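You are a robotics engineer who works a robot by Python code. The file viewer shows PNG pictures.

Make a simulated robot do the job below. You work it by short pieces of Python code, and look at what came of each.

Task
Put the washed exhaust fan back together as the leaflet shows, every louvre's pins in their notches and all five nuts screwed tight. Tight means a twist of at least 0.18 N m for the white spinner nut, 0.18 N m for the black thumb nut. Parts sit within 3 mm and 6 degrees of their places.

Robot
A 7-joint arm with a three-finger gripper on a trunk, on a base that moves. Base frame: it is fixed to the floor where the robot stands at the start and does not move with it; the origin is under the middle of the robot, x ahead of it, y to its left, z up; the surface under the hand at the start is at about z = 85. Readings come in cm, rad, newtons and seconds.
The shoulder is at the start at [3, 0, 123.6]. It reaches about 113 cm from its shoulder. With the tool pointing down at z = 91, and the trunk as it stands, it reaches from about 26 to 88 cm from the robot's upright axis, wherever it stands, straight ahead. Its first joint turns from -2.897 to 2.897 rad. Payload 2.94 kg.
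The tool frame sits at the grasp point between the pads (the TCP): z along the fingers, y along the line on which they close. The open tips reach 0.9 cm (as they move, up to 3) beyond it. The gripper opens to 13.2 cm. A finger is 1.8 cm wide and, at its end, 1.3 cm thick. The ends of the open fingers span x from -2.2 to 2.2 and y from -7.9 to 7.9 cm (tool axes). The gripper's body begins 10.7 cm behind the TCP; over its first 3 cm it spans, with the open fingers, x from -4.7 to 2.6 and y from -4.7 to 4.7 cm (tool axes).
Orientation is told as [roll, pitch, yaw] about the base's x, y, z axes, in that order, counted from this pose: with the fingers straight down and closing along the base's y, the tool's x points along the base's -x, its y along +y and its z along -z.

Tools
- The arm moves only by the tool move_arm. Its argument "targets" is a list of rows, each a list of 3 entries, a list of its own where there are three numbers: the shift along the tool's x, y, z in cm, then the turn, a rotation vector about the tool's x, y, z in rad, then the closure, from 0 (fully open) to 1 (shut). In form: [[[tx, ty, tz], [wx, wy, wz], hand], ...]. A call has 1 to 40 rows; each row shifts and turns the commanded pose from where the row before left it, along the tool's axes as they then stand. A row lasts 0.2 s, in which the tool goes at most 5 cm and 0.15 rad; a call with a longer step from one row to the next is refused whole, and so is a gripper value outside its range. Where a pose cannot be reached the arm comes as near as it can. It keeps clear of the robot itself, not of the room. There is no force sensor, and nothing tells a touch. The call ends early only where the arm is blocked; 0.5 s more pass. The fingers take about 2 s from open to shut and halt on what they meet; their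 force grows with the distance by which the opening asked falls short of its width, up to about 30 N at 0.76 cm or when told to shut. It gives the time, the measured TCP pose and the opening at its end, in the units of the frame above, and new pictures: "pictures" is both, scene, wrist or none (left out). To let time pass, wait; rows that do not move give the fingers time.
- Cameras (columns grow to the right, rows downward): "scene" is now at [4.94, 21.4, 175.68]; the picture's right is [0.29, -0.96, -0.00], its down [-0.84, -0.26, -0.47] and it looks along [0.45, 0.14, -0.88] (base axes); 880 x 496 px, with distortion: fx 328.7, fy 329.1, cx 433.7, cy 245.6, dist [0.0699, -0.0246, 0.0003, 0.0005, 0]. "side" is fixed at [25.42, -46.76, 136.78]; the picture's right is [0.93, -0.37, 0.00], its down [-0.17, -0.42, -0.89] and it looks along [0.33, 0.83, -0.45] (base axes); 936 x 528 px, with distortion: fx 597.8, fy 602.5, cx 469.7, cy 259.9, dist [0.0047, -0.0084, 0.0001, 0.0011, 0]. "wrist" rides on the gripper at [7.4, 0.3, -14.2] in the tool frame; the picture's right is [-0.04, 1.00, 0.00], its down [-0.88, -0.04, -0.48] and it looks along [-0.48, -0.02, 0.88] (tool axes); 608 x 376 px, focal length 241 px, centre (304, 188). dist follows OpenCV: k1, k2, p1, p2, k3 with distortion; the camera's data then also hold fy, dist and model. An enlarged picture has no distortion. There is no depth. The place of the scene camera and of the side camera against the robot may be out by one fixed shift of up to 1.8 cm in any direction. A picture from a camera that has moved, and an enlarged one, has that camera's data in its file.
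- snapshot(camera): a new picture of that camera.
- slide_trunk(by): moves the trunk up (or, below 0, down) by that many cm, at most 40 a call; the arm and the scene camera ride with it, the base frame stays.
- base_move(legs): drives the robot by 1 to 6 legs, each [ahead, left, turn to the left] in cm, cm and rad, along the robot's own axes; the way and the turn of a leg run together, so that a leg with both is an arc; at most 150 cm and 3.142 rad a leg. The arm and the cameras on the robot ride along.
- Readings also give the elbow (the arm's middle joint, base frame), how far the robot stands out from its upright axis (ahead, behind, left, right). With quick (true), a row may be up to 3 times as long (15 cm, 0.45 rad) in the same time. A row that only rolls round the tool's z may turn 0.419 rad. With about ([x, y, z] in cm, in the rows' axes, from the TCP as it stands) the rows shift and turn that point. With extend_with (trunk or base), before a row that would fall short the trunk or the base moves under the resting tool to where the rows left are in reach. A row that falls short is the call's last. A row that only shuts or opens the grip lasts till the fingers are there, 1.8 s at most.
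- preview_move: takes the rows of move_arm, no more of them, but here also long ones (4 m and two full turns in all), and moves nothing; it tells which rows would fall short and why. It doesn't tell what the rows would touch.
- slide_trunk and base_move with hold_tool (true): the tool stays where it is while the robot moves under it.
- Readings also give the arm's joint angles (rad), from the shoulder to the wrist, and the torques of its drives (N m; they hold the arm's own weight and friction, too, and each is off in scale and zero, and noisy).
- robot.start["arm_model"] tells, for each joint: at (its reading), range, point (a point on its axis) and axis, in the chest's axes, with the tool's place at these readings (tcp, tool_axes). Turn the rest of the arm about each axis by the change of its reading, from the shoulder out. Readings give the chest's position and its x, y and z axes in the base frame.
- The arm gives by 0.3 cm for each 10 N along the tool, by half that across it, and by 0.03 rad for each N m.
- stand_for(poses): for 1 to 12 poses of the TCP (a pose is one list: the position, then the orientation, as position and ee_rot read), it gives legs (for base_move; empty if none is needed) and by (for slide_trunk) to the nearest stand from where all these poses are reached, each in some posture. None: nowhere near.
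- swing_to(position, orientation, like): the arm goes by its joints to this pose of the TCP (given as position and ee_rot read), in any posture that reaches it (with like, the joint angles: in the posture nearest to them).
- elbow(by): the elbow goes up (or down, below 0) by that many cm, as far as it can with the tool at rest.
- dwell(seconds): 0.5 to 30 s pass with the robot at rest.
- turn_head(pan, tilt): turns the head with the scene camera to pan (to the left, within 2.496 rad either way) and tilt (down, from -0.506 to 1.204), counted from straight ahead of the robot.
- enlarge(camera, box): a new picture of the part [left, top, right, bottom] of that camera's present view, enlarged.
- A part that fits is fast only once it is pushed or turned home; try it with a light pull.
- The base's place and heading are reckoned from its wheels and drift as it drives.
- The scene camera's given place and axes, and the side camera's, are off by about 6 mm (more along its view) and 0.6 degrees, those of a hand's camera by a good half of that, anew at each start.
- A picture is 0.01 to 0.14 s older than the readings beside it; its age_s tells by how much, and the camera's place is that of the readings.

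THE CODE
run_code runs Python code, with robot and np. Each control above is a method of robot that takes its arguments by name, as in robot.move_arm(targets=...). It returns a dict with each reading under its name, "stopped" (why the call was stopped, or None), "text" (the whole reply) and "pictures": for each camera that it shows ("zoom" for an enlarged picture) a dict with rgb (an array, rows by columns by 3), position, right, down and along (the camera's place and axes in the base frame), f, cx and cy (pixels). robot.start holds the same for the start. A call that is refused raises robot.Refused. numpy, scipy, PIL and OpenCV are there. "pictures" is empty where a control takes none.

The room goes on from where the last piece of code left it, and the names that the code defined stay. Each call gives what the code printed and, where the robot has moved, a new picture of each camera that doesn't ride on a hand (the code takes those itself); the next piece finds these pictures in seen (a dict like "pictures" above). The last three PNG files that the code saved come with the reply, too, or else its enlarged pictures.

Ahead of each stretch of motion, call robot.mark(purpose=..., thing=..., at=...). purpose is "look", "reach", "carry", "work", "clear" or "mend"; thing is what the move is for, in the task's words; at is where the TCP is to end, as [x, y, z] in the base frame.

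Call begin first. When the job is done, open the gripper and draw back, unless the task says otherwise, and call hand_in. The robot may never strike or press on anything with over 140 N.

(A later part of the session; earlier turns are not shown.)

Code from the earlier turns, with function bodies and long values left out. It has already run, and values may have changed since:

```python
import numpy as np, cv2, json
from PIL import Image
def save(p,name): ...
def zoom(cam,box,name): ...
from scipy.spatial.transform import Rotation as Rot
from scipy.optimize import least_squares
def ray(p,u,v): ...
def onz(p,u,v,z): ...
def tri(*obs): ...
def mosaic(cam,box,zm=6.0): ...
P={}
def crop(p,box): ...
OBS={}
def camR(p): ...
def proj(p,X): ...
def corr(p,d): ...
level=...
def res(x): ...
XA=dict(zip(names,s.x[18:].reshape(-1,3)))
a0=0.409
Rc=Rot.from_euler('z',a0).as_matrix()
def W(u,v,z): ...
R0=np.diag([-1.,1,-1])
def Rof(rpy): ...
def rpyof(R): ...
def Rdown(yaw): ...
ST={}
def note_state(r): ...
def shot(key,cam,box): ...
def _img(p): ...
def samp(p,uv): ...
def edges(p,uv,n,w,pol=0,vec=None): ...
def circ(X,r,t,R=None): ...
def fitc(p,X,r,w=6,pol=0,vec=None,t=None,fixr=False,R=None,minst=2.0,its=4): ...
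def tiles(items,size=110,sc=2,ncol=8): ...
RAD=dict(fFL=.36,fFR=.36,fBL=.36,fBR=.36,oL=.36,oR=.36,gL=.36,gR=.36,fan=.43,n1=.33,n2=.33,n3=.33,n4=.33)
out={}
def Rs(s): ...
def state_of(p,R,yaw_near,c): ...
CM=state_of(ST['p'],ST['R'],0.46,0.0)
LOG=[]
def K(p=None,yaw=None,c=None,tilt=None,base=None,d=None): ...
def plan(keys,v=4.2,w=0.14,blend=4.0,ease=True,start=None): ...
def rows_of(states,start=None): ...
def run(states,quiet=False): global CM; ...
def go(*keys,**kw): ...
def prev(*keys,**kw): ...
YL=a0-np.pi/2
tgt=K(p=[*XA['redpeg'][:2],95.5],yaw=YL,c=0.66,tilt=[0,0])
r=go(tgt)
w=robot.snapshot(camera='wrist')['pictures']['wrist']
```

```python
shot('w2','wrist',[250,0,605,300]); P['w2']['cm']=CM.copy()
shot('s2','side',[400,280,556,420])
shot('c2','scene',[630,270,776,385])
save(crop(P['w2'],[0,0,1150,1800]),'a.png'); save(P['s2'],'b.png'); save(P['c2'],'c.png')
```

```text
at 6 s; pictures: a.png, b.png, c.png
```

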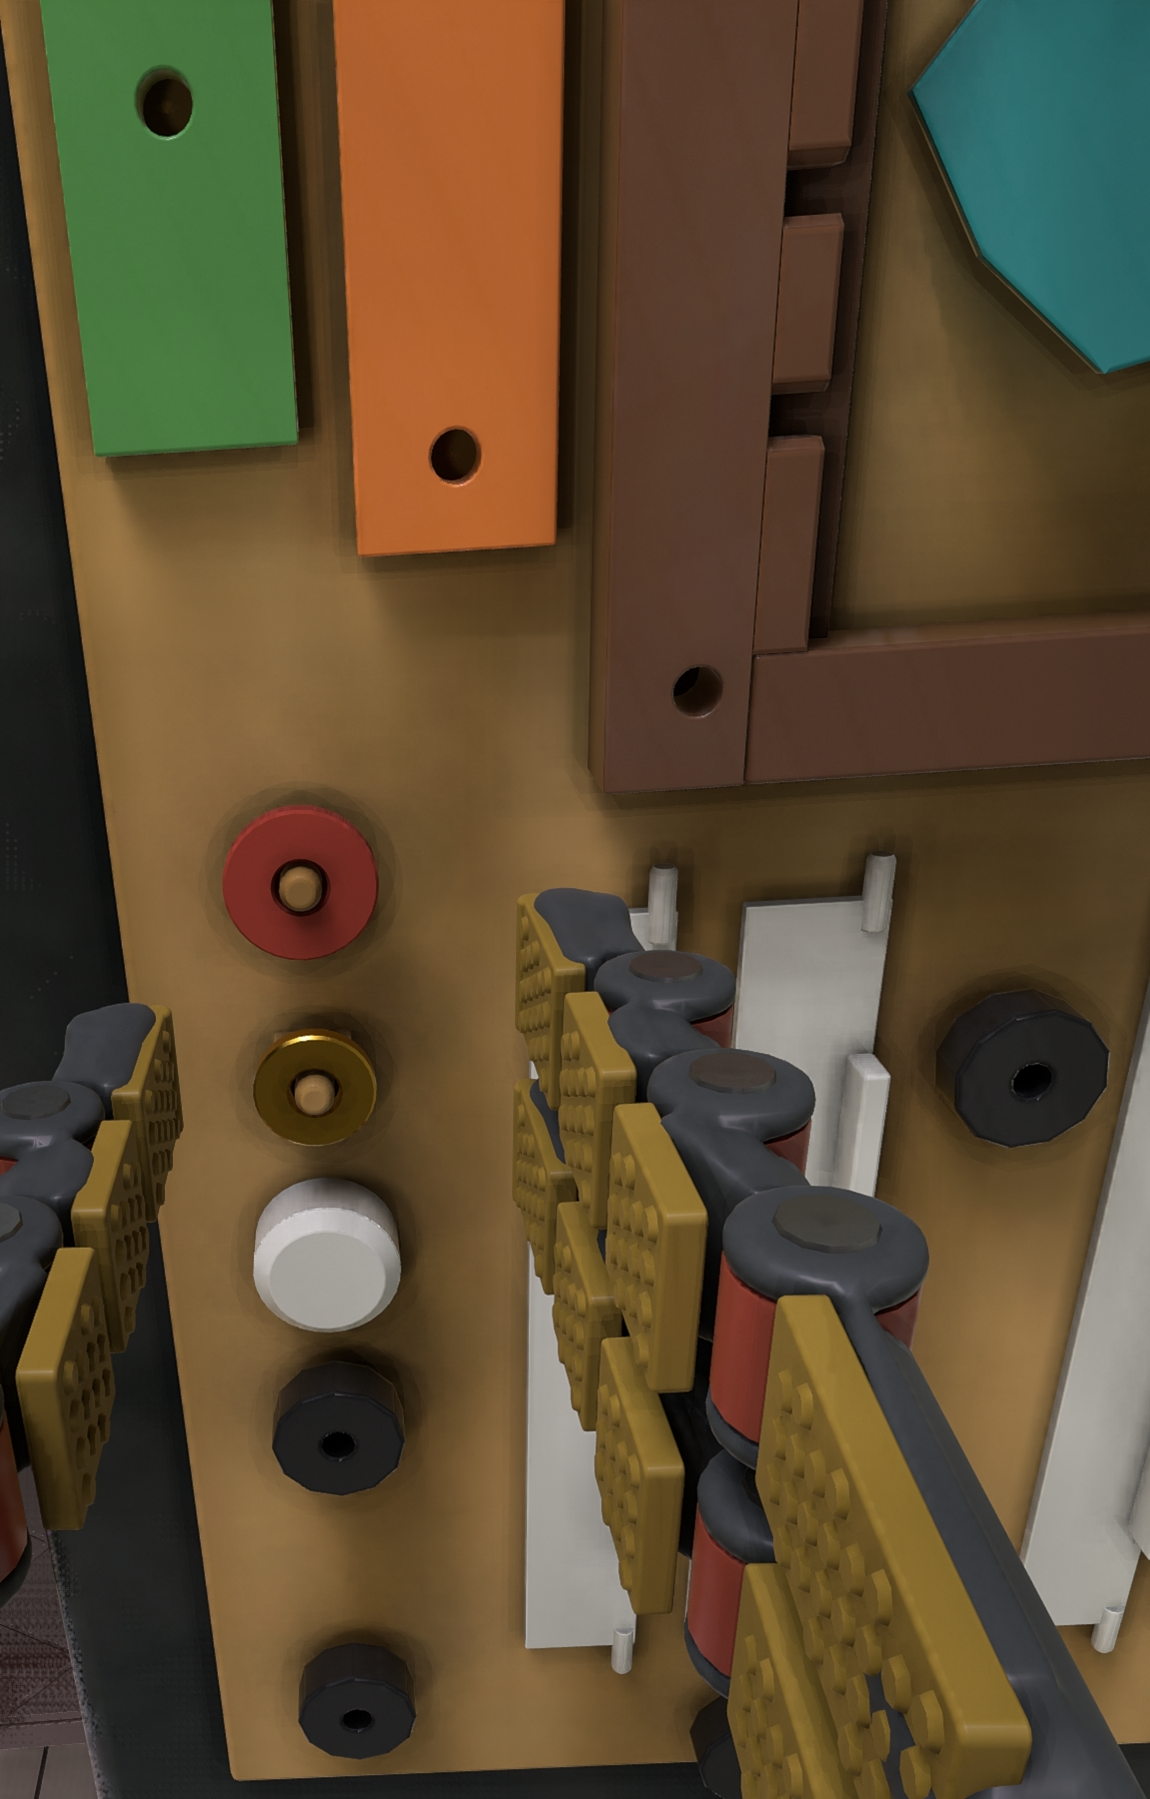

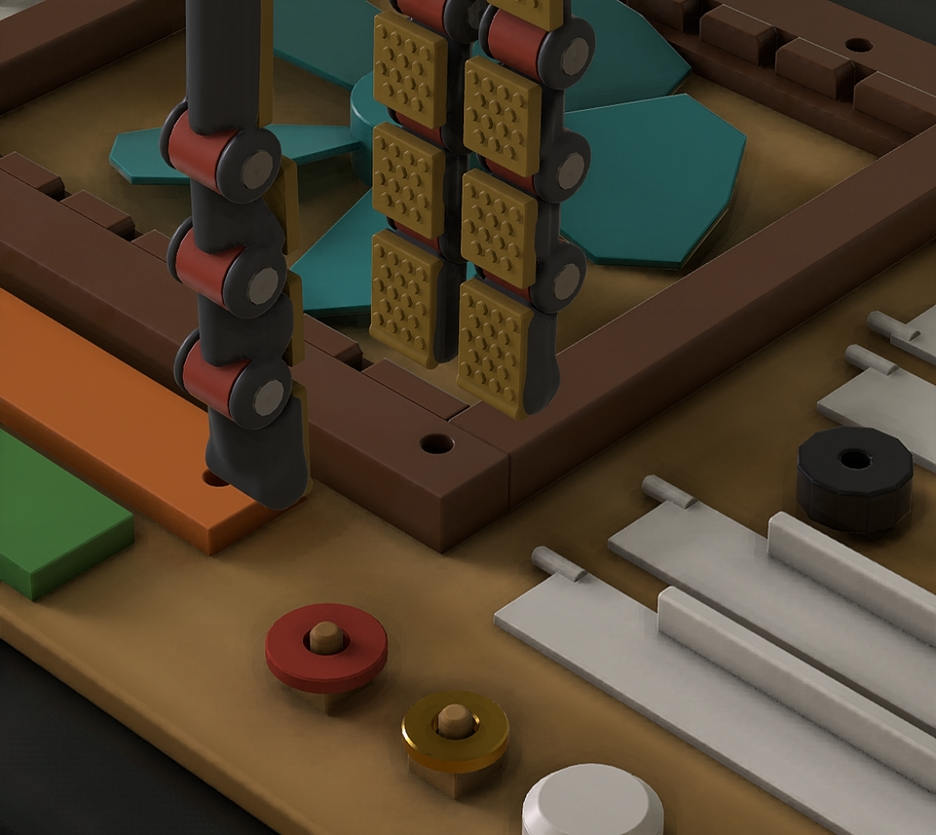

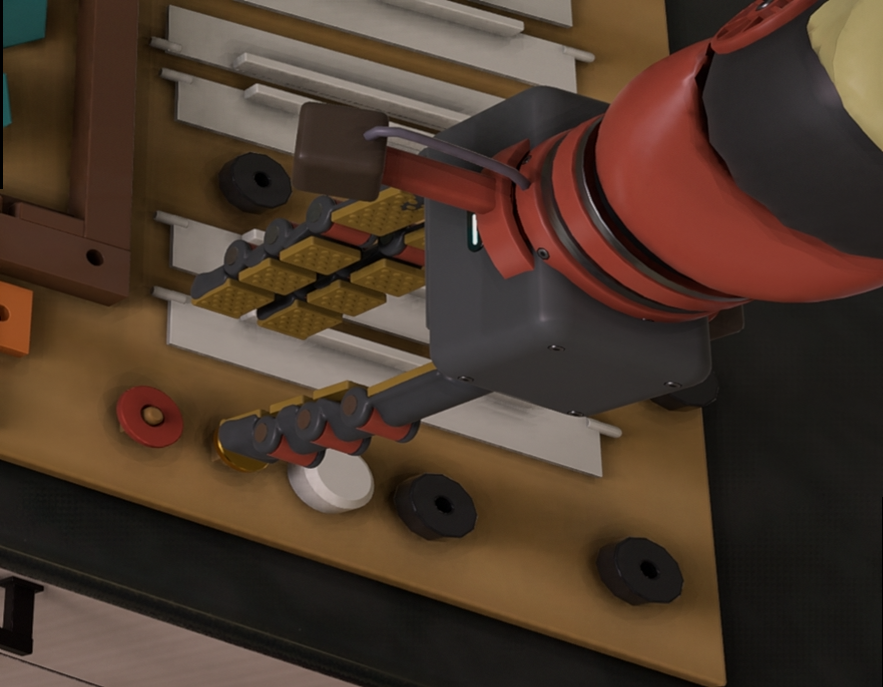

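```python
Mn_p=np.array([7.4,0.3,-14.2]); Mn_R=ST['R'].T@camR(P['w2'])
Mn_R=Rot.from_matrix([P[k]['tool'][1].T@camR(P[k]) for k in ('w0','w1','w2')]).mean().as_matrix()
PID={'w0':0,'s0a':0,'s0b':0,'c0':0,'w1':1,'w1h':1,'c1':1,'s1':1,'w2':2,'s2':2,'c2':2}
for k in ('w0','s0a','s0b','c0'): P[k]['stand']=0
POSE={0:dict(read=P['w0']['tool'],cam=P['w0'],stand=0,gap=13.2),1:dict(read=P['w1']['tool'],cam=P['w1'],stand=1,gap=13.2),2:dict(read=P['w2']['tool'],cam=P['w2'],stand=1,gap=4.44,cm=CM.copy())}
OBS['w2']=dict(gR=(164,103),oR=(455,456),fFR=(697,690),n4=(1031,1080),n1=(337,1445),n2=(357,1720),white=(327,1278),fcFR=(604,793),L2l=(745,907),L1r=(526,1648),tFR=(232,1779))
OBS['s2']=dict(fFR=(436,443),fBR=(859,44),n4=(855,458),L1l=(495,618),L2l=(608,542),L3l=(817,406),fcFR=(443,497))
OBS['c2']=dict(fFR=(95,257),n4=(262,179),n1=(444,505),n2=(649,569),L1l=(167,343),L1r=(602,476),tFR=(725,685))
for k in ('w2','s2','c2'):
    for n in RAD:
        if n in OBS[k]:
            X=onz(P[k],*OBS[k][n],XA[n][2]+(0.8 if k[0] in 'cs' else 0)); f=fitc(P[k],X,RAD[n]+0.02*(n[0]!='n'),w=5,pol=1,minst=1)
            print(k,n,round(f['r'],3),round(f['inl'],2),(f['uv']-OBS[k][n]).round(1))
            if f['inl']>0.6: OBS[k][n]=tuple(f['uv'])
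# fingertip corners: (x, side)
FOBS={'w2':[(2.2,1,(518,896)),(0.4,1,(516,1032)),(-0.4,1,(514,1082)),(-2.2,1,(513,1202)),(0.9,-1,(172,1007)),(-0.9,-1,(184,1131))],
 's2':[(2.2,1,(370,335)),(0.4,1,(428,367)),(-0.4,1,(457,384)),(-2.2,1,(517,418)),(-0.9,-1,(314,486))],
 'w0':[(2.2,1,(1088,938)),(0.4,1,(1062,1092)),(-0.4,1,(1055,1141)),(-2.2,1,(1030,1270))],
 'w1':[(0.9,-1,(1193,942)),(-0.9,-1,(1226,1076))],
 's0a':[(2.2,1,(1308,304)),(0.4,1,(1399,291)),(-0.4,1,(1440,284)),(-2.2,1,(1533,271))]}
def cam_from(Tp,TR,p,dW):
    q={k:p[k] for k in ('f','cx','cy')}; R=TR@Mn_R@Rot.from_rotvec(dW[3:]).as_matrix()
    q['position']=Tp+TR@(Mn_p+dW[:3]); q['right'],q['down'],q['along']=R.T; return q
def drift(d): return Rot.from_euler('z',d[2]).as_matrix(),np.array([d[0],d[1],0])
SIG={}
def BA(verbose=True):
    global CAL,XA
    names=sorted({n for k in OBS for n in OBS[k] if sum(n in OBS[j] for j in OBS)>1}); pids=sorted(POSE); sk=sorted({PID[k] for k in OBS if k[0]=='c'})
    gaps=sorted({POSE[PID[k]]['gap'] for k in FOBS})
    X0=np.array([XA[n] if n in XA else tri(*[(P[k],*OBS[k][n]) for k in OBS if n in OBS[k]])[0] for n in names])
    sizes=[6,6,6,3,3,6*len(pids),6*len(sk),2*len(gaps),3*len(names)]; ix=np.r_[0,np.cumsum(sizes)]
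    def unpack(x):
        dW,dS,dC,dD,dM,dT,dK,zt,X=[x[ix[i]:ix[i+1]] for i in range(9)]
        Rd,td=drift(dD); T={}
        for i,d in zip(pids,dT.reshape(-1,6)):
            p,R=POSE[i]['read']; T[i]=(p+d[:3],Rot.from_rotvec(d[3:]).as_matrix()@R)
        return dict(dW=dW,dS=dS,dC=dC,dD=dD,dM=dM,dT=dict(zip(pids,dT.reshape(-1,6))),T=T,dK=dict(zip(sk,dK.reshape(-1,6))),zt=dict(zip(gaps,zt.reshape(-1,2))),X=dict(zip(names,X.reshape(-1,3))),Rd=Rd,td=td)
    def res(x,det=False):
        c=unpack(x); X=c['X']; r=[]; D={}
        for k in set(OBS)|set(FOBS) if det else list(OBS)+[k for k in FOBS if k not in OBS]:
            i=PID[k]; Tp,TR=c['T'][i]; st0=POSE[i]['stand']==0
            if st0: Tp,TR=c['Rd']@Tp+c['td'],c['Rd']@TR
            if k[0]=='w': q=cam_from(Tp,TR,P[k],c['dW'])
            elif k[0]=='s': q=corr(P[k],c['dS'])
            else:
                q=corr(P[k],c['dC']+c['dK'].get(i,0))
                if st0: q['position']=c['Rd']@q['position']+c['td']; q['right'],q['down'],q['along']=(c['Rd']@camR(q)).T
            ns=[n for n in OBS.get(k,{}) if n in X]
            if ns:
                e=proj(q,np.array([X[n] for n in ns]))-np.array([OBS[k][n] for n in ns]); sg=np.array([0.5 if (n in RAD or n in SIG) else 1.5 for n in ns])*(1.5 if k[0]=='w' else 1)
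                r+=list((e/sg[:,None]).ravel()); D[k]=dict(zip(ns,e.round(1).tolist()))
            if k in FOBS:
                g=POSE[i]['gap']; z,dg=c['zt'][g]; F=np.array([[a,b*(g+dg)/2,z] for a,b,_ in FOBS[k]])
                e=proj(q,F@TR.T+Tp)-np.array([o[2] for o in FOBS[k]]); r+=list(e.ravel()/3); D[k+'F']=e.round(1).tolist()
        r+=list(c['dW'][:3]/0.3)+list(c['dW'][3:]/0.006)+list(c['dS'][:3]/1.2)+list(c['dS'][3:]/0.01)+list(c['dC'][:3]/1.2)+list(c['dC'][3:]/0.01)+list(c['dD']/[1,1,0.03])+list(c['dM']/0.03)
        for i in pids:
            d=c['dT'][i]; r+=list(d[:3]/0.06)+list(d[3:]/0.001); Tp,TR=c['T'][i]; w=POSE[i]['cam']
            r+=list((Tp+TR@(Mn_p+c['dM'])-w['position'])/0.06)
            D['cam%d'%i]=(Tp+TR@(Mn_p+c['dM'])-w['position']).round(3).tolist()
        for i in sk: r+=list(c['dK'][i][:3]/0.1)+list(c['dK'][i][3:]/0.001)
        for g in gaps: r+=[c['zt'][g][1]/0.15]+([(c['zt'][g][0]-0.9)/0.05] if g>13 else [(c['zt'][g][0]-3)/0.5])
        for g in level:
            z=np.array([X[n][2] for n in g if n in X]); r+=list((z-z.mean())/0.015)
        return (c,D) if det else np.array(r)
    x0=np.r_[np.zeros(ix[7]),np.array([[0.9 if g>13 else 3,0] for g in gaps]).ravel(),X0.ravel()]
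    s=least_squares(res,x0,loss='soft_l1',x_scale='jac'); CAL,D=res(s.x,True); XA.update(CAL['X'])
    cov=np.linalg.pinv(s.jac.T@s.jac); CAL['sd']=np.sqrt(np.diag(cov))
    print('rms',np.sqrt(np.mean(s.fun**2)))
    for k in ('dW','dS','dC','dD','dM','zt'): print(k,CAL[k])
    print('sd dW',CAL['sd'][:6])
    if verbose:
        for i in pids: print(i,CAL['dT'][i],D['cam%d'%i])
        for k in D:
            if k.endswith('F'): print(k,D[k])
            elif not k.startswith('cam'): print(k,{n:e for n,e in D[k].items() if np.hypot(*e)>2})
    return D
np.set_printoptions(precision=4,suppress=True,linewidth=170)
D=BA()
for n in ['fFL','fFR','fBL','fBR','oL','gL','fan','n1','n2','n3','n4','white','redpeg','brasspeg','sFL','sFR','sBL','sBR','shaft','L1l','tFR','tFL','hFL']: print(n,XA[n],(XA[n]@Rc)[:2])
```

```text
w2 fFR 0.382 0.92 [1.1 1.8]
w2 oR 0.377 0.94 [1.3 0.9]
w2 gR 0.4 0.92 [ 0.1 -2. ]
w2 n1 0.337 1.0 [1.4 0.1]
w2 n2 0.335 1.0 [ 0.4 -0.6]
w2 n4 0.335 1.0 [1.3 1.4]
s2 fFR 0.387 1.0 [0.6 0.9]
s2 fBR 0.384 1.0 [0.1 1.1]
s2 n4 0.393 0.88 [0.1 0.3]
c2 fFR 0.369 1.0 [-0.1  0.6]
c2 n1 0.331 1.0 [-0.4 -0. ]
c2 n2 0.334 1.0 [-0.1  0.7]
c2 n4 0.334 1.0 [-0.1  1. ]
rms 0.6911273131519321
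dW [ 0.871  -0.2418 -0.1337  0.0047  0.      0.0034]
dS [ 0.2621  0.7555  1.4879  0.0033 -0.0119 -0.0016]
dC [ 0.1542  0.6914  0.9961 -0.0045  0.0069 -0.0002]
dD [0.2547 0.1496 0.0114]
dM [-0.0019  0.006   0.0038]
zt {4.44: array([2.9186, 0.025 ]), 13.2: array([0.9009, 0.0978])}
sd dW [0.028  0.0275 0.067  0.0011 0.0013 0.0017]
0 [-0.0394  0.0062  0.044  -0.0004  0.0001 -0.0002] [0.057, -0.004, -0.042]
1 [ 0.0194  0.0081 -0.0121  0.0005  0.0006 -0.0005] [-0.043, -0.022, 0.007]
2 [ 0.0315  0.0054 -0.0408 -0.0004  0.0001  0.0004] [-0.02, 0.001, 0.059]
w1h {}
s0a {'hFR': [-1.9, 0.9]}
s0aF [[-3.0, 0.2], [0.4, -1.2], [0.8, -0.5], [-0.3, -1.5]]
c2 {'L1l': [2.1, 0.1]}
w1 {'L1l': [-2.0, 0.2], 'L4r': [2.0, 0.5], 'L6l': [-2.1, 1.1], 'fcFL': [-2.8, 1.7]}
w1F [[-0.0, 1.4], [-0.8, -3.0]]
c0 {'white': [2.5, 0.3], 'tFR': [2.0, 1.6], 'hFL': [1.4, 2.6], 'fcFR': [0.7, 5.9]}
w0 {'brasspeg': [2.2, -0.0], 'white': [2.7, -0.4], 'tFR': [-1.6, -2.0], 'L6l': [18.7, -8.0], 'L6r': [-0.2, 2.1], 'r1l': [-0.5, 3.0], 'r1r': [-0.3, 2.1], 'r3l': [-0.4, 4.6], 'r4l': [-0.3, 2.4], 'fcFL': [1.5, -1.5], 'fcFR': [0.7, 5.8]}
w0F [[-2.6, 1.9], [0.0, -8.1], [-2.6, 2.4], [2.1, -1.7]]
s2 {}
s2F [[-1.8, -1.5], [0.0, 1.1], [-1.8, -0.2], [0.8, 1.9], [0.4, 0.3]]
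s0b {'tFR': [0.8, -6.3], 'L1l': [0.1, -2.1]}
w2 {'fcFR': [2.3, 0.6], 'L1r': [0.3, -2.0]}
w2F [[0.6, 2.0], [0.2, -2.5], [1.3, 2.3], [0.2, -1.9], [0.2, 2.1], [0.9, 0.2]]
fFL [41.6338 35.3164 87.3926] [52.2449 15.846 ]
fFR [50.3381 16.2386 87.3908] [52.6441 -5.1199]
fBL [62.7503 40.0114 87.3902] [73.4868 11.756 ]
fBR [67.722  29.1019 87.3897] [73.7099 -0.2309]
oL [37.1242 37.0494 86.6005] [48.7964 19.2295]
gL [35.4998 31.3957 86.6038] [45.0575 14.6882]
fan [55.6044 30.168  87.7497] [63.0157  5.5663]
n1 [50.5421  0.4937 87.2612] [ 46.5697 -19.6472]
n2 [53.8106 -6.8028 87.2641] [ 46.6668 -27.6418]
n3 [63.0427 -4.964  87.2657] [ 55.8688 -29.6261]
n4 [58.9612 12.3751 87.2696] [ 59.0195 -12.0941]
white [48.8987  4.1622 87.2774] [ 46.5208 -15.6277]
redpeg [45.7817 11.0654 87.335 ] [46.4062 -8.0544]
brasspeg [47.3162  7.6072 87.3382] [ 46.4388 -11.8375]
sFL [29.7595 71.5687 95.4762] [55.7672 53.8306]
sFR [41.9027 53.6149 95.4772] [59.7687 32.5284]
sBL [49.1624 79.4429 95.4757] [76.7013 53.3388]
sBR [53.0017 58.1529 95.4777] [71.757 32.278]
shaft [43.4893 65.7582 91.7179] [66.0537 43.0391]
L1l [49.8894 11.6654 86.0029] [50.4137 -9.1374]
tFR [ 52.3958 -11.6185  85.6723] [ 43.4535 -31.4976]
tFL [30.884  36.563  85.6796] [42.8775 21.265 ]
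hFL [27.9386 72.1342 85.9892] [54.3214 55.0735]
at 6 s; pictures: none, as the robot has not moved
```

```python
del OBS['w0']['L6l']
for k in OBS: OBS[k].pop('fcFR',None); OBS[k].pop('tFR',None)
def cal(k):
    p=P[k]; i=PID.get(k); c=CAL
    st0=i is not None and POSE[i]['stand']==0
    if k[0]=='w':
        Tp,TR=c['T'][i] if i in c['T'] else toolpose(p)
        if st0: Tp,TR=c['Rd']@Tp+c['td'],c['Rd']@TR
        q=cam_from(Tp,TR,p,c['dW']); q['T']=(Tp,TR)
    elif k[0]=='s': q=corr(p,c['dS'])
    else:
        q=corr(p,c['dC']+c['dK'].get(i,0))
        if st0: q['position']=c['Rd']@q['position']+c['td']; q['right'],q['down'],q['along']=(c['Rd']@camR(q)).T
    q['rgb']=p['rgb']; q['_g']=_img(p); return q
def toolpose(p):
    R2=camR(p)@Mn_R.T; p2=p['position']-R2@(Mn_p+CAL['dM']); p1,R1=p['tool']
    return (p1+p2)/2, Rot.from_matrix([R1,R2]).mean().as_matrix()
def tri_circle(keys,X,r,**kw):
    X=np.array(X,float)
    for it in range(2):
        fs=[(k,cal(k)) for k in keys]; fs=[(k,q,fitc(q,X,r,**kw)) for k,q in fs]; fs=[f for f in fs if f[2]]
        X,e=tri(*[(q,*f['uv']) for k,q,f in fs]); r=np.median([f['r'] for k,q,f in fs])
    print(X,(X@Rc)[:2],'miss',np.round(e,3),'r',[round(f['r'],3) for k,q,f in fs],'inl',[round(f['inl'],2) for k,q,f in fs]); return X,fs
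it=[]
Xr,fs=tri_circle(['w2','s2','c2','w0','w1'],[45.78,11.07,87.0],1.3,w=8)
it+=[(q,f['uv'],f['e'],k) for k,q,f in fs]
Xr2,fs=tri_circle(['w2','s2','w0','w1'],Xr,0.47,w=4,pol=1)
it+=[(q,f['uv'],f['e'],k) for k,q,f in fs]
Xb,fs=tri_circle(['w2','s2','w0','w1'],[47.32,7.6,87.0],1.1,w=8)
it+=[(q,f['uv'],f['e'],k) for k,q,f in fs]
Image.fromarray(tiles(it,size=180,sc=1.5,ncol=5)).save('a.png')
```

```text
[45.7932 11.0742 86.9344] [46.4202 -8.0508] miss [0.01  0.029 0.049 0.003 0.024] r [np.float64(1.282), np.float64(1.296), np.float64(1.346), np.float64(1.273), np.float64(1.29)] inl [np.float64(0.94), np.float64(0.97), np.float64(0.89), np.float64(0.97), np.float64(0.96)]
[45.8128 11.0548 87.0065] [46.4305 -8.0764] miss [0.01  0.004 0.009 0.005] r [np.float64(0.493), np.float64(0.498), np.float64(0.488), np.float64(0.493)] inl [np.float64(1.0), np.float64(0.83), np.float64(0.99), np.float64(0.9)]
[47.3652  7.5944 86.9433] [ 46.4787 -11.8687] miss [0.011 0.01  0.017 0.003] r [np.float64(1.094), np.float64(1.097), np.float64(1.103), np.float64(1.093)] inl [np.float64(0.9), np.float64(0.97), np.float64(0.99), np.float64(1.0)]
at 6 s; pictures: a.png
```

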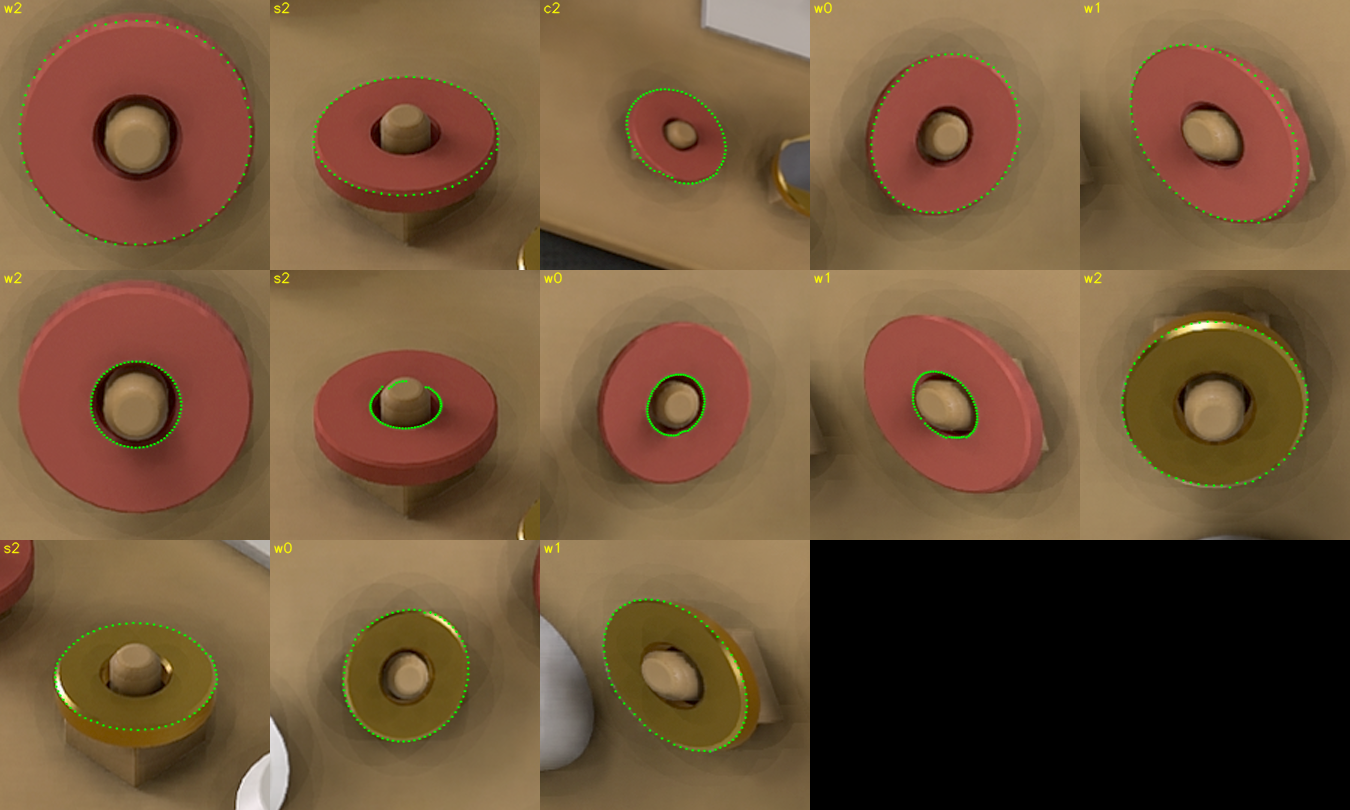

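```python
XA['red']=np.array([45.805,11.06,87.0]); XA['brass']=np.array([47.36,7.595,87.0])
def cg(g): return float(np.clip(1-(g+0.04)/13.2,0,1))
def seterr(T):
    global ERR
    ERR=state_of(T[0],T[1],CM[5],CM[6])-CM; return ERR
def A(p,yaw=None,c=None,tilt=(0,0)):
    s=np.array([*p,*tilt,(CM[5]+ERR[5]) if yaw is None else yaw,CM[6] if c is None else c],float); s[:6]-=ERR[:6]; return s
def grip(c): return run([K(c=c)])
print(seterr(CAL['T'][2]))
robot.mark(purpose='reach',thing='red washer',at=[45.8,11.06,89.3])
go(A([45.805,11.06,89.3],YL,cg(3.7)),v=2.5)
grip(cg(2.0))
def wshot(key,box): 
    p=shot(key,'wrist',box); p['cm']=CM.copy(); return p
wshot('w3',[255,110,357,225]); shot('s3','side',[385,340,541,428])
save(P['w3'],'a.png'); save(P['s3'],'b.png')
print(toolpose(P['w3'])[0],ST['p'])
```

```text
[ 0.2027  0.0237  0.0192  0.003  -0.0027  0.0002  0.    ]
t 7.4 n 5 cmd [45.6023 11.0363 89.2808 -0.003   0.0027 -1.162   0.7167] err [-0.1123 -0.1063  0.1592  0.0022 -0.0009  0.    ] gap 3.76 
  q [0.642, 0.326, 0.634, 1.847, 0.0, 0.332, 0.979] tau [0.41, -21.75, -19.31, -7.13, -0.11, -0.27, 0.09] trunk [-30.0, 24.0]
t 8.9 n 1 cmd [45.6023 11.0363 89.2808 -0.003   0.0027 -1.162   0.8455] err [ 0.0277 -0.1063  0.2292  0.0041 -0.0001  0.    ] gap 2.44 
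  q [0.642, 0.328, 0.634, 1.845, 0.003, 0.333, 0.977] tau [1.27, -21.57, -19.34, -6.5, -0.17, 0.07, 0.03] trunk [-30.0, 24.0]
[45.664  10.9765 89.4412] [45.63 10.93 89.51]
at 9 s; pictures: scene, side, a.png, b.png
```

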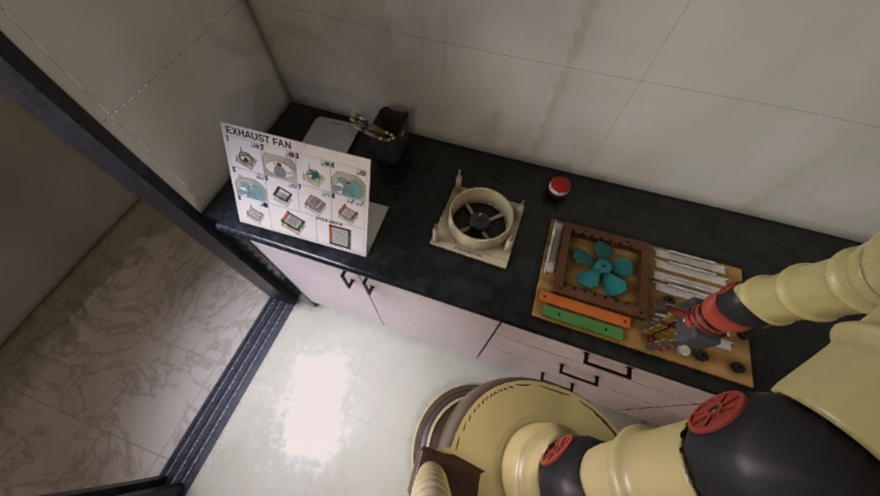

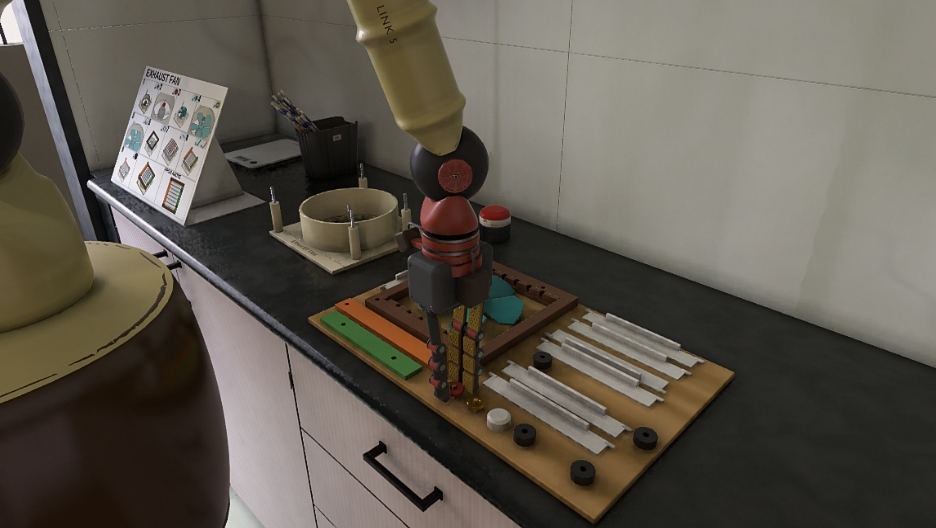

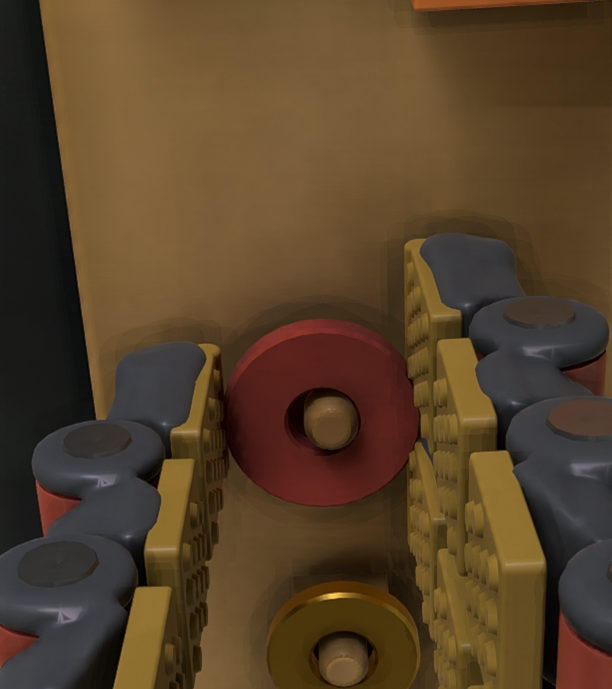

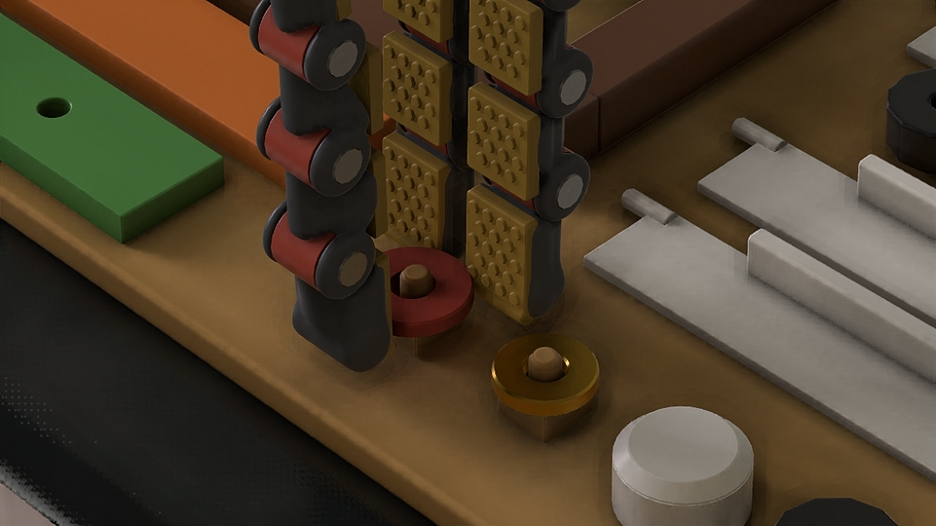

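```python
ERR=np.array([0.03,-0.05,0.1,0.003,-0.001,0,0])
robot.mark(purpose='carry',thing='red washer',at=[43.49,65.76,92.0])
sh=XA['shaft']
k1=K(d=[0.1,0.03,4.5]); k2=K(p=W(51,4,101.5)); k3=K(p=W(65.2,40.5,102.5)); k4=A([sh[0],sh[1],98.2],YL)
go(k1,k2,k3,k4)
w=robot.snapshot(camera='wrist')['pictures']['wrist']; save(w,'a.png')
```

```text
t 13.5 n 17 cmd [43.4593 65.8082 98.1    -0.003   0.001  -1.1618  0.8455] err [ 0.0107 -0.0882  0.33    0.0014  0.0027 -0.0002] gap 2.44 
  q [-0.365, 0.511, 0.421, 1.459, 0.002, 0.745, 1.984] tau [0.92, -29.13, -23.99, -11.4, -0.22, -0.14, 0.1] trunk [-30.0, 24.0]
at 13 s; pictures: scene, side, a.png
```

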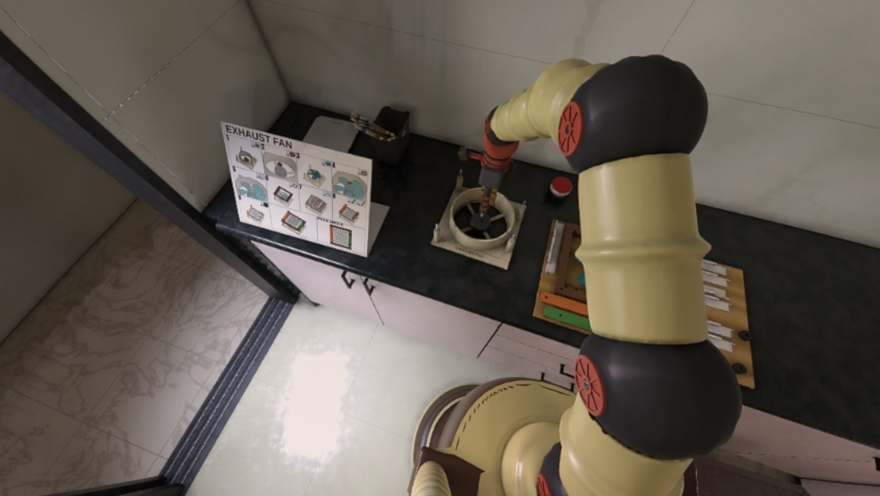

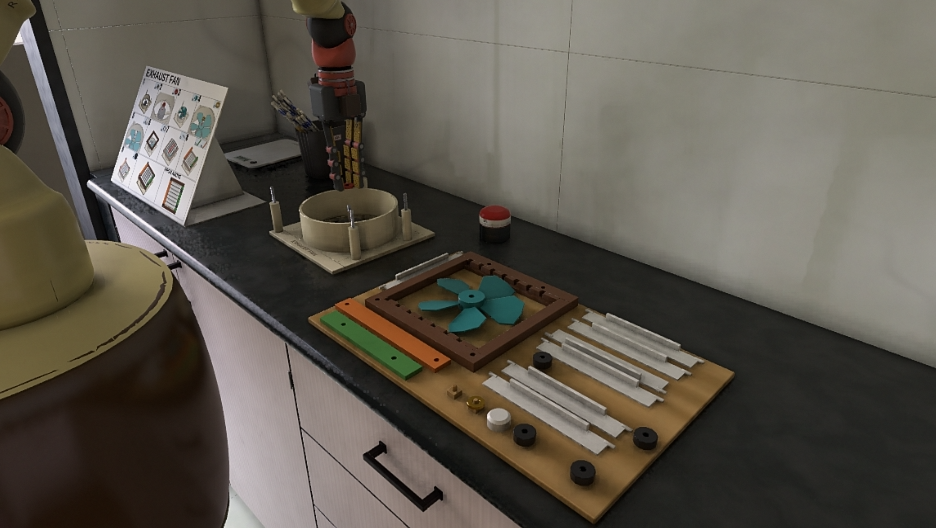

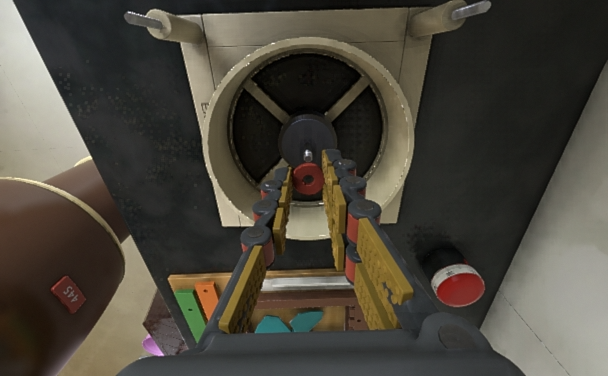

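```python
wshot('w4',[115,0,500,235]); shot('s4','side',[262,155,418,243])
save(crop(P['w4'],[850,600,1500,1250]),'a.png'); save(P['s4'],'b.png'); save(crop(P['w4'],[0,0,2300,330]),'c.png')
print(toolpose(P['w4'])[0],ST['p'],P['w4']['rgb'].shape)
```

```text
[43.493  65.7115 98.3921] [43.47 65.72 98.43] (1409, 2309, 3)
at 13 s; pictures: a.png, b.png
```

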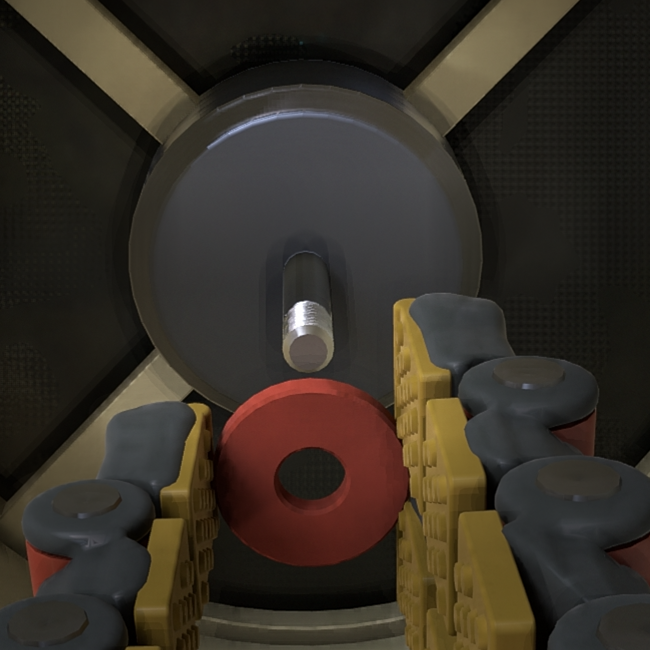

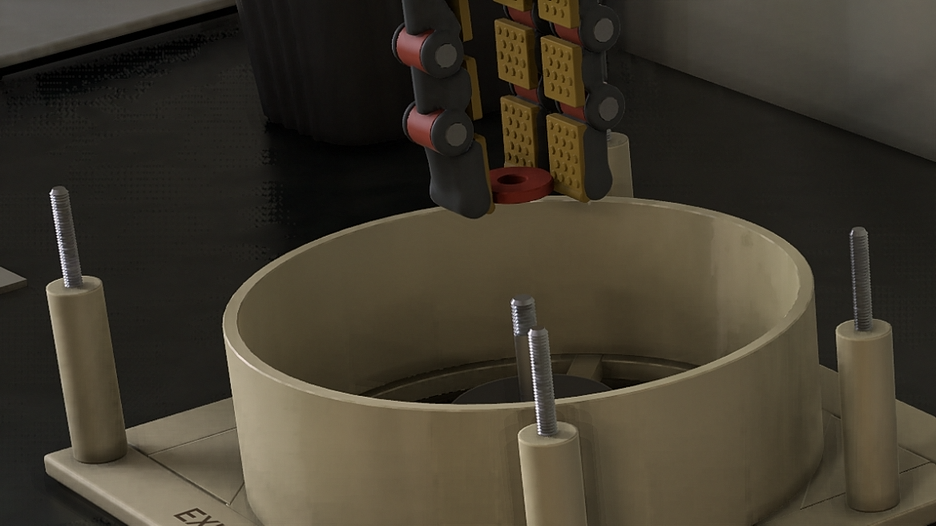

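```python
from scipy.spatial import ConvexHull
def hullpts(p,X,prof,N=90):
    t=np.linspace(0,2*np.pi,96,endpoint=False)
    pts=np.vstack([circ(np.asarray(X)+[0,0,z],r,t) for r,z in prof]); lab=np.repeat(np.arange(len(prof)),len(t)); uv=proj(p,pts)
    h=ConvexHull(uv).vertices; out=[]; c=uv.mean(0)
    for a,b in zip(h,np.roll(h,-1)):
        if lab[a]==len(prof)-1 and lab[b]==len(prof)-1: continue
        L=np.linalg.norm(uv[b]-uv[a]); m=max(1,int(L/2.5)); d=(uv[b]-uv[a])/L; n=np.array([d[1],-d[0]]); n*=np.sign(n@(uv[a]-c))
        for s in (np.arange(m)+0.5)/m: out.append((*(pts[a]+(pts[b]-pts[a])*s),*n,min(L/m/2.5,1)))
    o=np.array(out); return o[:,:3],o[:,3:5],o[:,5]
def fith(p,X,prof,w=6,its=4,pol=0,minst=2):
    X=np.array(X,float); R=camR(p); dr=0
    for it in range(its):
        p3,n,wt=hullpts(p,X,prof); uv=proj(p,p3); e,st=edges(p,uv,n,max(w*0.6**it,2.5),pol); ok=st>minst
        d=((e-uv)*n).sum(1)[ok]; n_=n[ok]; w_=np.sqrt(wt[ok])
        s=least_squares(lambda x:np.r_[(n_@x[:2]+x[2]-d)*w_,x[2]*2],np.zeros(3),loss='cauchy',f_scale=0.6)
        z=(X-p['position'])@R[:,2]; X=X+R[:,:2]@s.x[:2]*z/p['f']
    return dict(X=X,uv=proj(p,X),dr=s.x[2]*z/p['f'],inl=(np.abs(s.fun)<1).mean(),e=e[ok])
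STUD=[(0.2,0),(0.3,-0.1),(0.3,-1.6)]; SHAFT=[(0.29,0),(0.4,-0.11),(0.4,-1.0)]
def addpose(i,keys,wkey):
    for k in keys: PID[k]=i
    POSE[i]=dict(read=P[wkey]['tool'],cam=P[wkey],stand=1,gap=P[wkey]['gap'],cm=P[wkey].get('cm'))
addpose(3,['w3','s3'],'w3'); addpose(4,['w4','s4'],'w4')
it=[]; NEW={}
for k,ns in dict(c0='sFL sBL sBR sFR shaft',c1='sFL sBL sBR sFR shaft',s0a='sFL sBL sBR sFR shaft',w1h='sFL sBR sFR',w4='sFL sBL shaft').items():
    q=cal(k)
    for n in ns.split():
        f=fith(q,XA[n],SHAFT if n=='shaft' else STUD,w=9 if k in('w4','c1') else 4); NEW[k,n]=f['uv']
        it.append((q,f['uv'],list(f['e'][::3])+[f['uv']],k+' '+n)); print(k,n,(f['uv']-proj(q,XA[n])).round(1),round(f['dr'],3),round(f['inl'],2))
Image.fromarray(tiles(it,size=90,sc=2.4,ncol=7)).save('a.png')
```

```text
c0 sFL [0.6 0.8] 0.013 1.0
c0 sBL [-0.9  0. ] 0.001 1.0
c0 sBR [-0.5 -0.1] 0.001 1.0
c0 sFR [0.2 0.8] 0.009 1.0
c0 shaft [-0.1 -0.1] 0.001 1.0
c1 sFL [-1.8  1.6] 0.002 0.97
c1 sBL [-2.7  0.5] -0.003 1.0
c1 sBR [-1.9 -0.3] -0.017 1.0
c1 sFR [ 0.4 12.7] 0.083 0.94
c1 shaft [-1.   0.5] -0.011 1.0
s0a sFL [-0.6 -0.8] -0.009 1.0
s0a sBL [-0.3 -1.7] -0.026 0.99
s0a sBR [ 0.1 -1.2] -0.013 1.0
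s0a sFR [ 0.8 -1.4] -0.008 1.0
s0a shaft [-0.8 -2.8] -0.019 0.99
w1h sFL [ 0.7 -0.6] 0.004 1.0
w1h sBR [1.1 1.2] -0.003 1.0
w1h sFR [0.  0.5] 0.004 1.0
w4 sFL [  7.8 -12.5] -0.002 1.0
w4 sBL [ 15.3 -20.1] -0.012 0.83
w4 shaft [4.  0.8] 0.0 0.59
at 13 s; pictures: a.png
```

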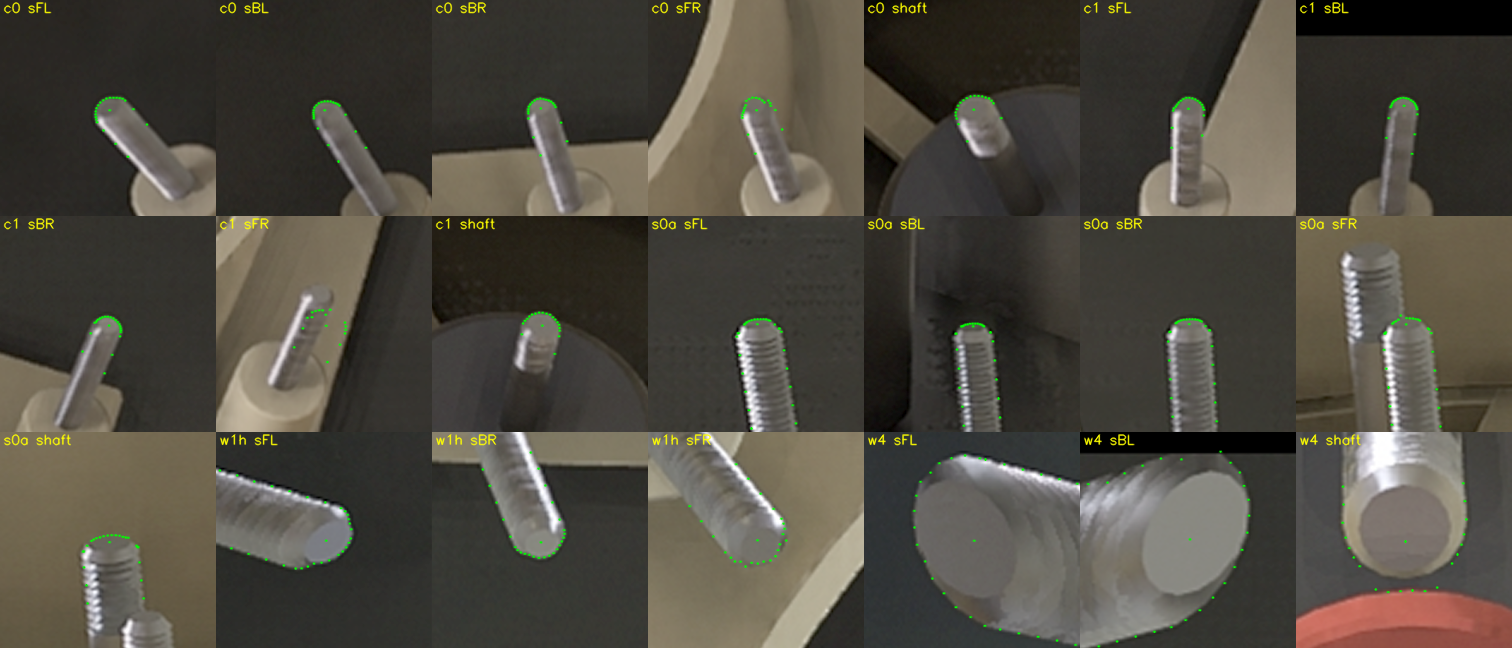

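```python
for (k,n),uv in NEW.items():
    if (k,n) in [('c1','sFR'),('w4','shaft')]: continue
    OBS.setdefault(k,{})[n]=tuple(uv+([0,0.8] if k=='s0a' else 0))
for n in 'sFL sBL sBR sFR shaft'.split(): SIG[n]=1
q=cal('w4'); it=[]
for n,r_,uv in [('sFL',.21,NEW['w4','sFL']+[-3,0]),('sBL',.21,NEW['w4','sBL']+[2,-3]),('shaft',.29,(850+308,600+351))]:
    f=fitc(q,onz(q,*uv,XA[n][2]),r_,w=4); print(n,f['r'],f['inl'],f['uv']-NEW['w4',n]); OBS['w4'][n]=tuple(f['uv']); it.append((q,f['uv'],f['e'],n))
q=cal('c1')
for n in RAD:
    if n in('n2','n3'): pass
    f=fitc(q,XA[n],RAD[n]+0.01,w=4,pol=1,minst=1)
    if f and f['inl']>0.9 and abs(f['r']-RAD[n])<0.04: OBS['c1'][n]=tuple(f['uv'])
print(OBS['c1'].keys())
# plate corners in w4
q=cal('w4')
for n in ('hFL','hFR','hBR'):
    uv=proj(q,XA[n]); it.append((q,uv,[uv],n)); print(n,uv)
D=BA()
for n in ['sFL','sFR','sBL','sBR','shaft','fFL','fFR','fan','n1']: print(n,XA[n],(XA[n]@Rc)[:2])
for a,b in [('sFL','sBL'),('fFL','fFR'),('oL','oR'),('sFR','sBR'),('fBL','fBR'),('gL','gR'),('sFL','sFR'),('fFR','fBR'),('sBL','sBR'),('fFL','fBL')]: print(a,b,np.linalg.norm(XA[a]-XA[b]))
Image.fromarray(tiles(it,size=90,sc=2.4,ncol=7)).save('a.png')
```

```text
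sFL 0.19899453168527959 0.8333333333333334 [-3.771 -0.634]
sBL 0.1991594224083879 0.9722222222222222 [ 2.2966 -2.4354]
shaft 0.2975133587405254 0.8194444444444444 [-0.2895 -5.1962]
dict_keys(['sFL', 'sBL', 'sBR', 'shaft', 'fFL', 'fFR', 'fBL', 'fBR', 'oL', 'oR', 'gL', 'gR', 'fan', 'n1', 'n2', 'n3', 'n4'])
hFL [351.2364 114.8257]
hFR [ 641.4563 1367.4228]
hBR [1677.0123 1346.3993]
rms 0.48442165476456517
dW [ 0.8838 -0.2419 -0.1518  0.0045  0.0001  0.0037]
dS [ 0.2709  0.8017  1.3539  0.0037 -0.0118 -0.0017]
dC [ 0.1936  0.6075  0.8213 -0.0047  0.0059  0.0005]
dD [0.2557 0.0907 0.0117]
dM [0.0076 0.0119 0.0207]
zt {4.44: array([2.9279, 0.0336]), 13.2: array([0.9012, 0.1138])}
sd dW [0.0261 0.0239 0.065  0.001  0.001  0.0012]
0 [-0.0345  0.0046  0.0497 -0.0002  0.     -0.0003] [0.052, -0.002, -0.054]
1 [ 0.0171  0.0368  0.0084  0.0005  0.0006 -0.0004] [-0.056, 0.005, 0.011]
2 [ 0.0361 -0.006  -0.0641 -0.0004  0.0002  0.0006] [-0.014, 0.0, 0.019]
3 [ 0.0395  0.0549 -0.066  -0.0003  0.0001 -0.0001] [-0.04, -0.055, 0.066]
4 [ 0.0022 -0.0341 -0.0237 -0.0001  0.     -0.0001] [-0.003, -0.008, 0.043]
w1h {'hFR': [-1.0, 1.8], 'hFL': [0.9, 2.0]}
s0a {'hFR': [-1.9, 0.9]}
s0aF [[-2.8, 0.0], [0.4, -1.3], [0.7, -0.6], [-0.6, -1.6]]
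c2 {'L1l': [2.0, 0.1]}
w1 {'L1l': [-2.1, 0.2], 'L4r': [2.0, 0.5], 'fcFL': [-2.7, 1.7]}
w1F [[-0.1, 1.6], [-0.8, -3.0]]
c0 {'white': [2.4, 0.3], 'hFL': [2.0, 2.8]}
w4 {}
w0 {'brasspeg': [2.2, -0.0], 'white': [2.8, -0.4], 'L6r': [-0.1, 2.1], 'r1l': [-0.5, 3.0], 'r1r': [-0.3, 2.0], 'r3l': [-0.4, 4.6], 'r4l': [-0.3, 2.4], 'fcFL': [1.5, -1.5]}
w0F [[-2.8, 2.0], [-0.1, -8.3], [-2.8, 2.1], [2.0, -2.1]]
s2 {}
s2F [[-2.0, -1.6], [-0.3, 0.9], [-2.1, -0.4], [0.3, 1.6], [0.0, 0.0]]
c1 {}
s0b {'L1l': [0.1, -2.1]}
w2 {'L1r': [0.3, -2.1]}
w2F [[0.5, 1.9], [0.2, -2.8], [1.2, 1.9], [0.2, -2.5], [0.0, 2.0], [0.8, -0.2]]
sFL [29.7237 71.6686 95.4635] [55.7741 53.9364]
sFR [41.9185 53.6801 95.4675] [59.8091 32.5818]
sBL [49.1852 79.6422 95.4671] [76.8014 53.5127]
sBR [53.0463 58.2707 95.4643] [71.8448 32.3683]
shaft [43.4792 65.8366 91.7756] [66.0757 43.115 ]
fFL [41.6379 35.3491 87.3535] [52.2617 15.8744]
fFR [50.3547 16.2315 87.3502] [52.6565 -5.133 ]
fan [55.634  30.1886 87.7142] [63.051   5.5734]
n1 [50.5595  0.4574 87.2161] [ 46.5713 -19.6874]
sFL sBL 21.031592619107208
fFL fFR 21.011122531164432
oL oR 21.01895951885541
sFR sBR 12.037527961932417
fBL fBR 12.00804134363273
gL gR 12.003339894768212
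sFL sFR 21.732492367136306
fFR fBR 21.679476007882677
sBL sBR 21.717563414352654
fFL fBL 21.677941913166805
at 13 s; pictures: a.png
```

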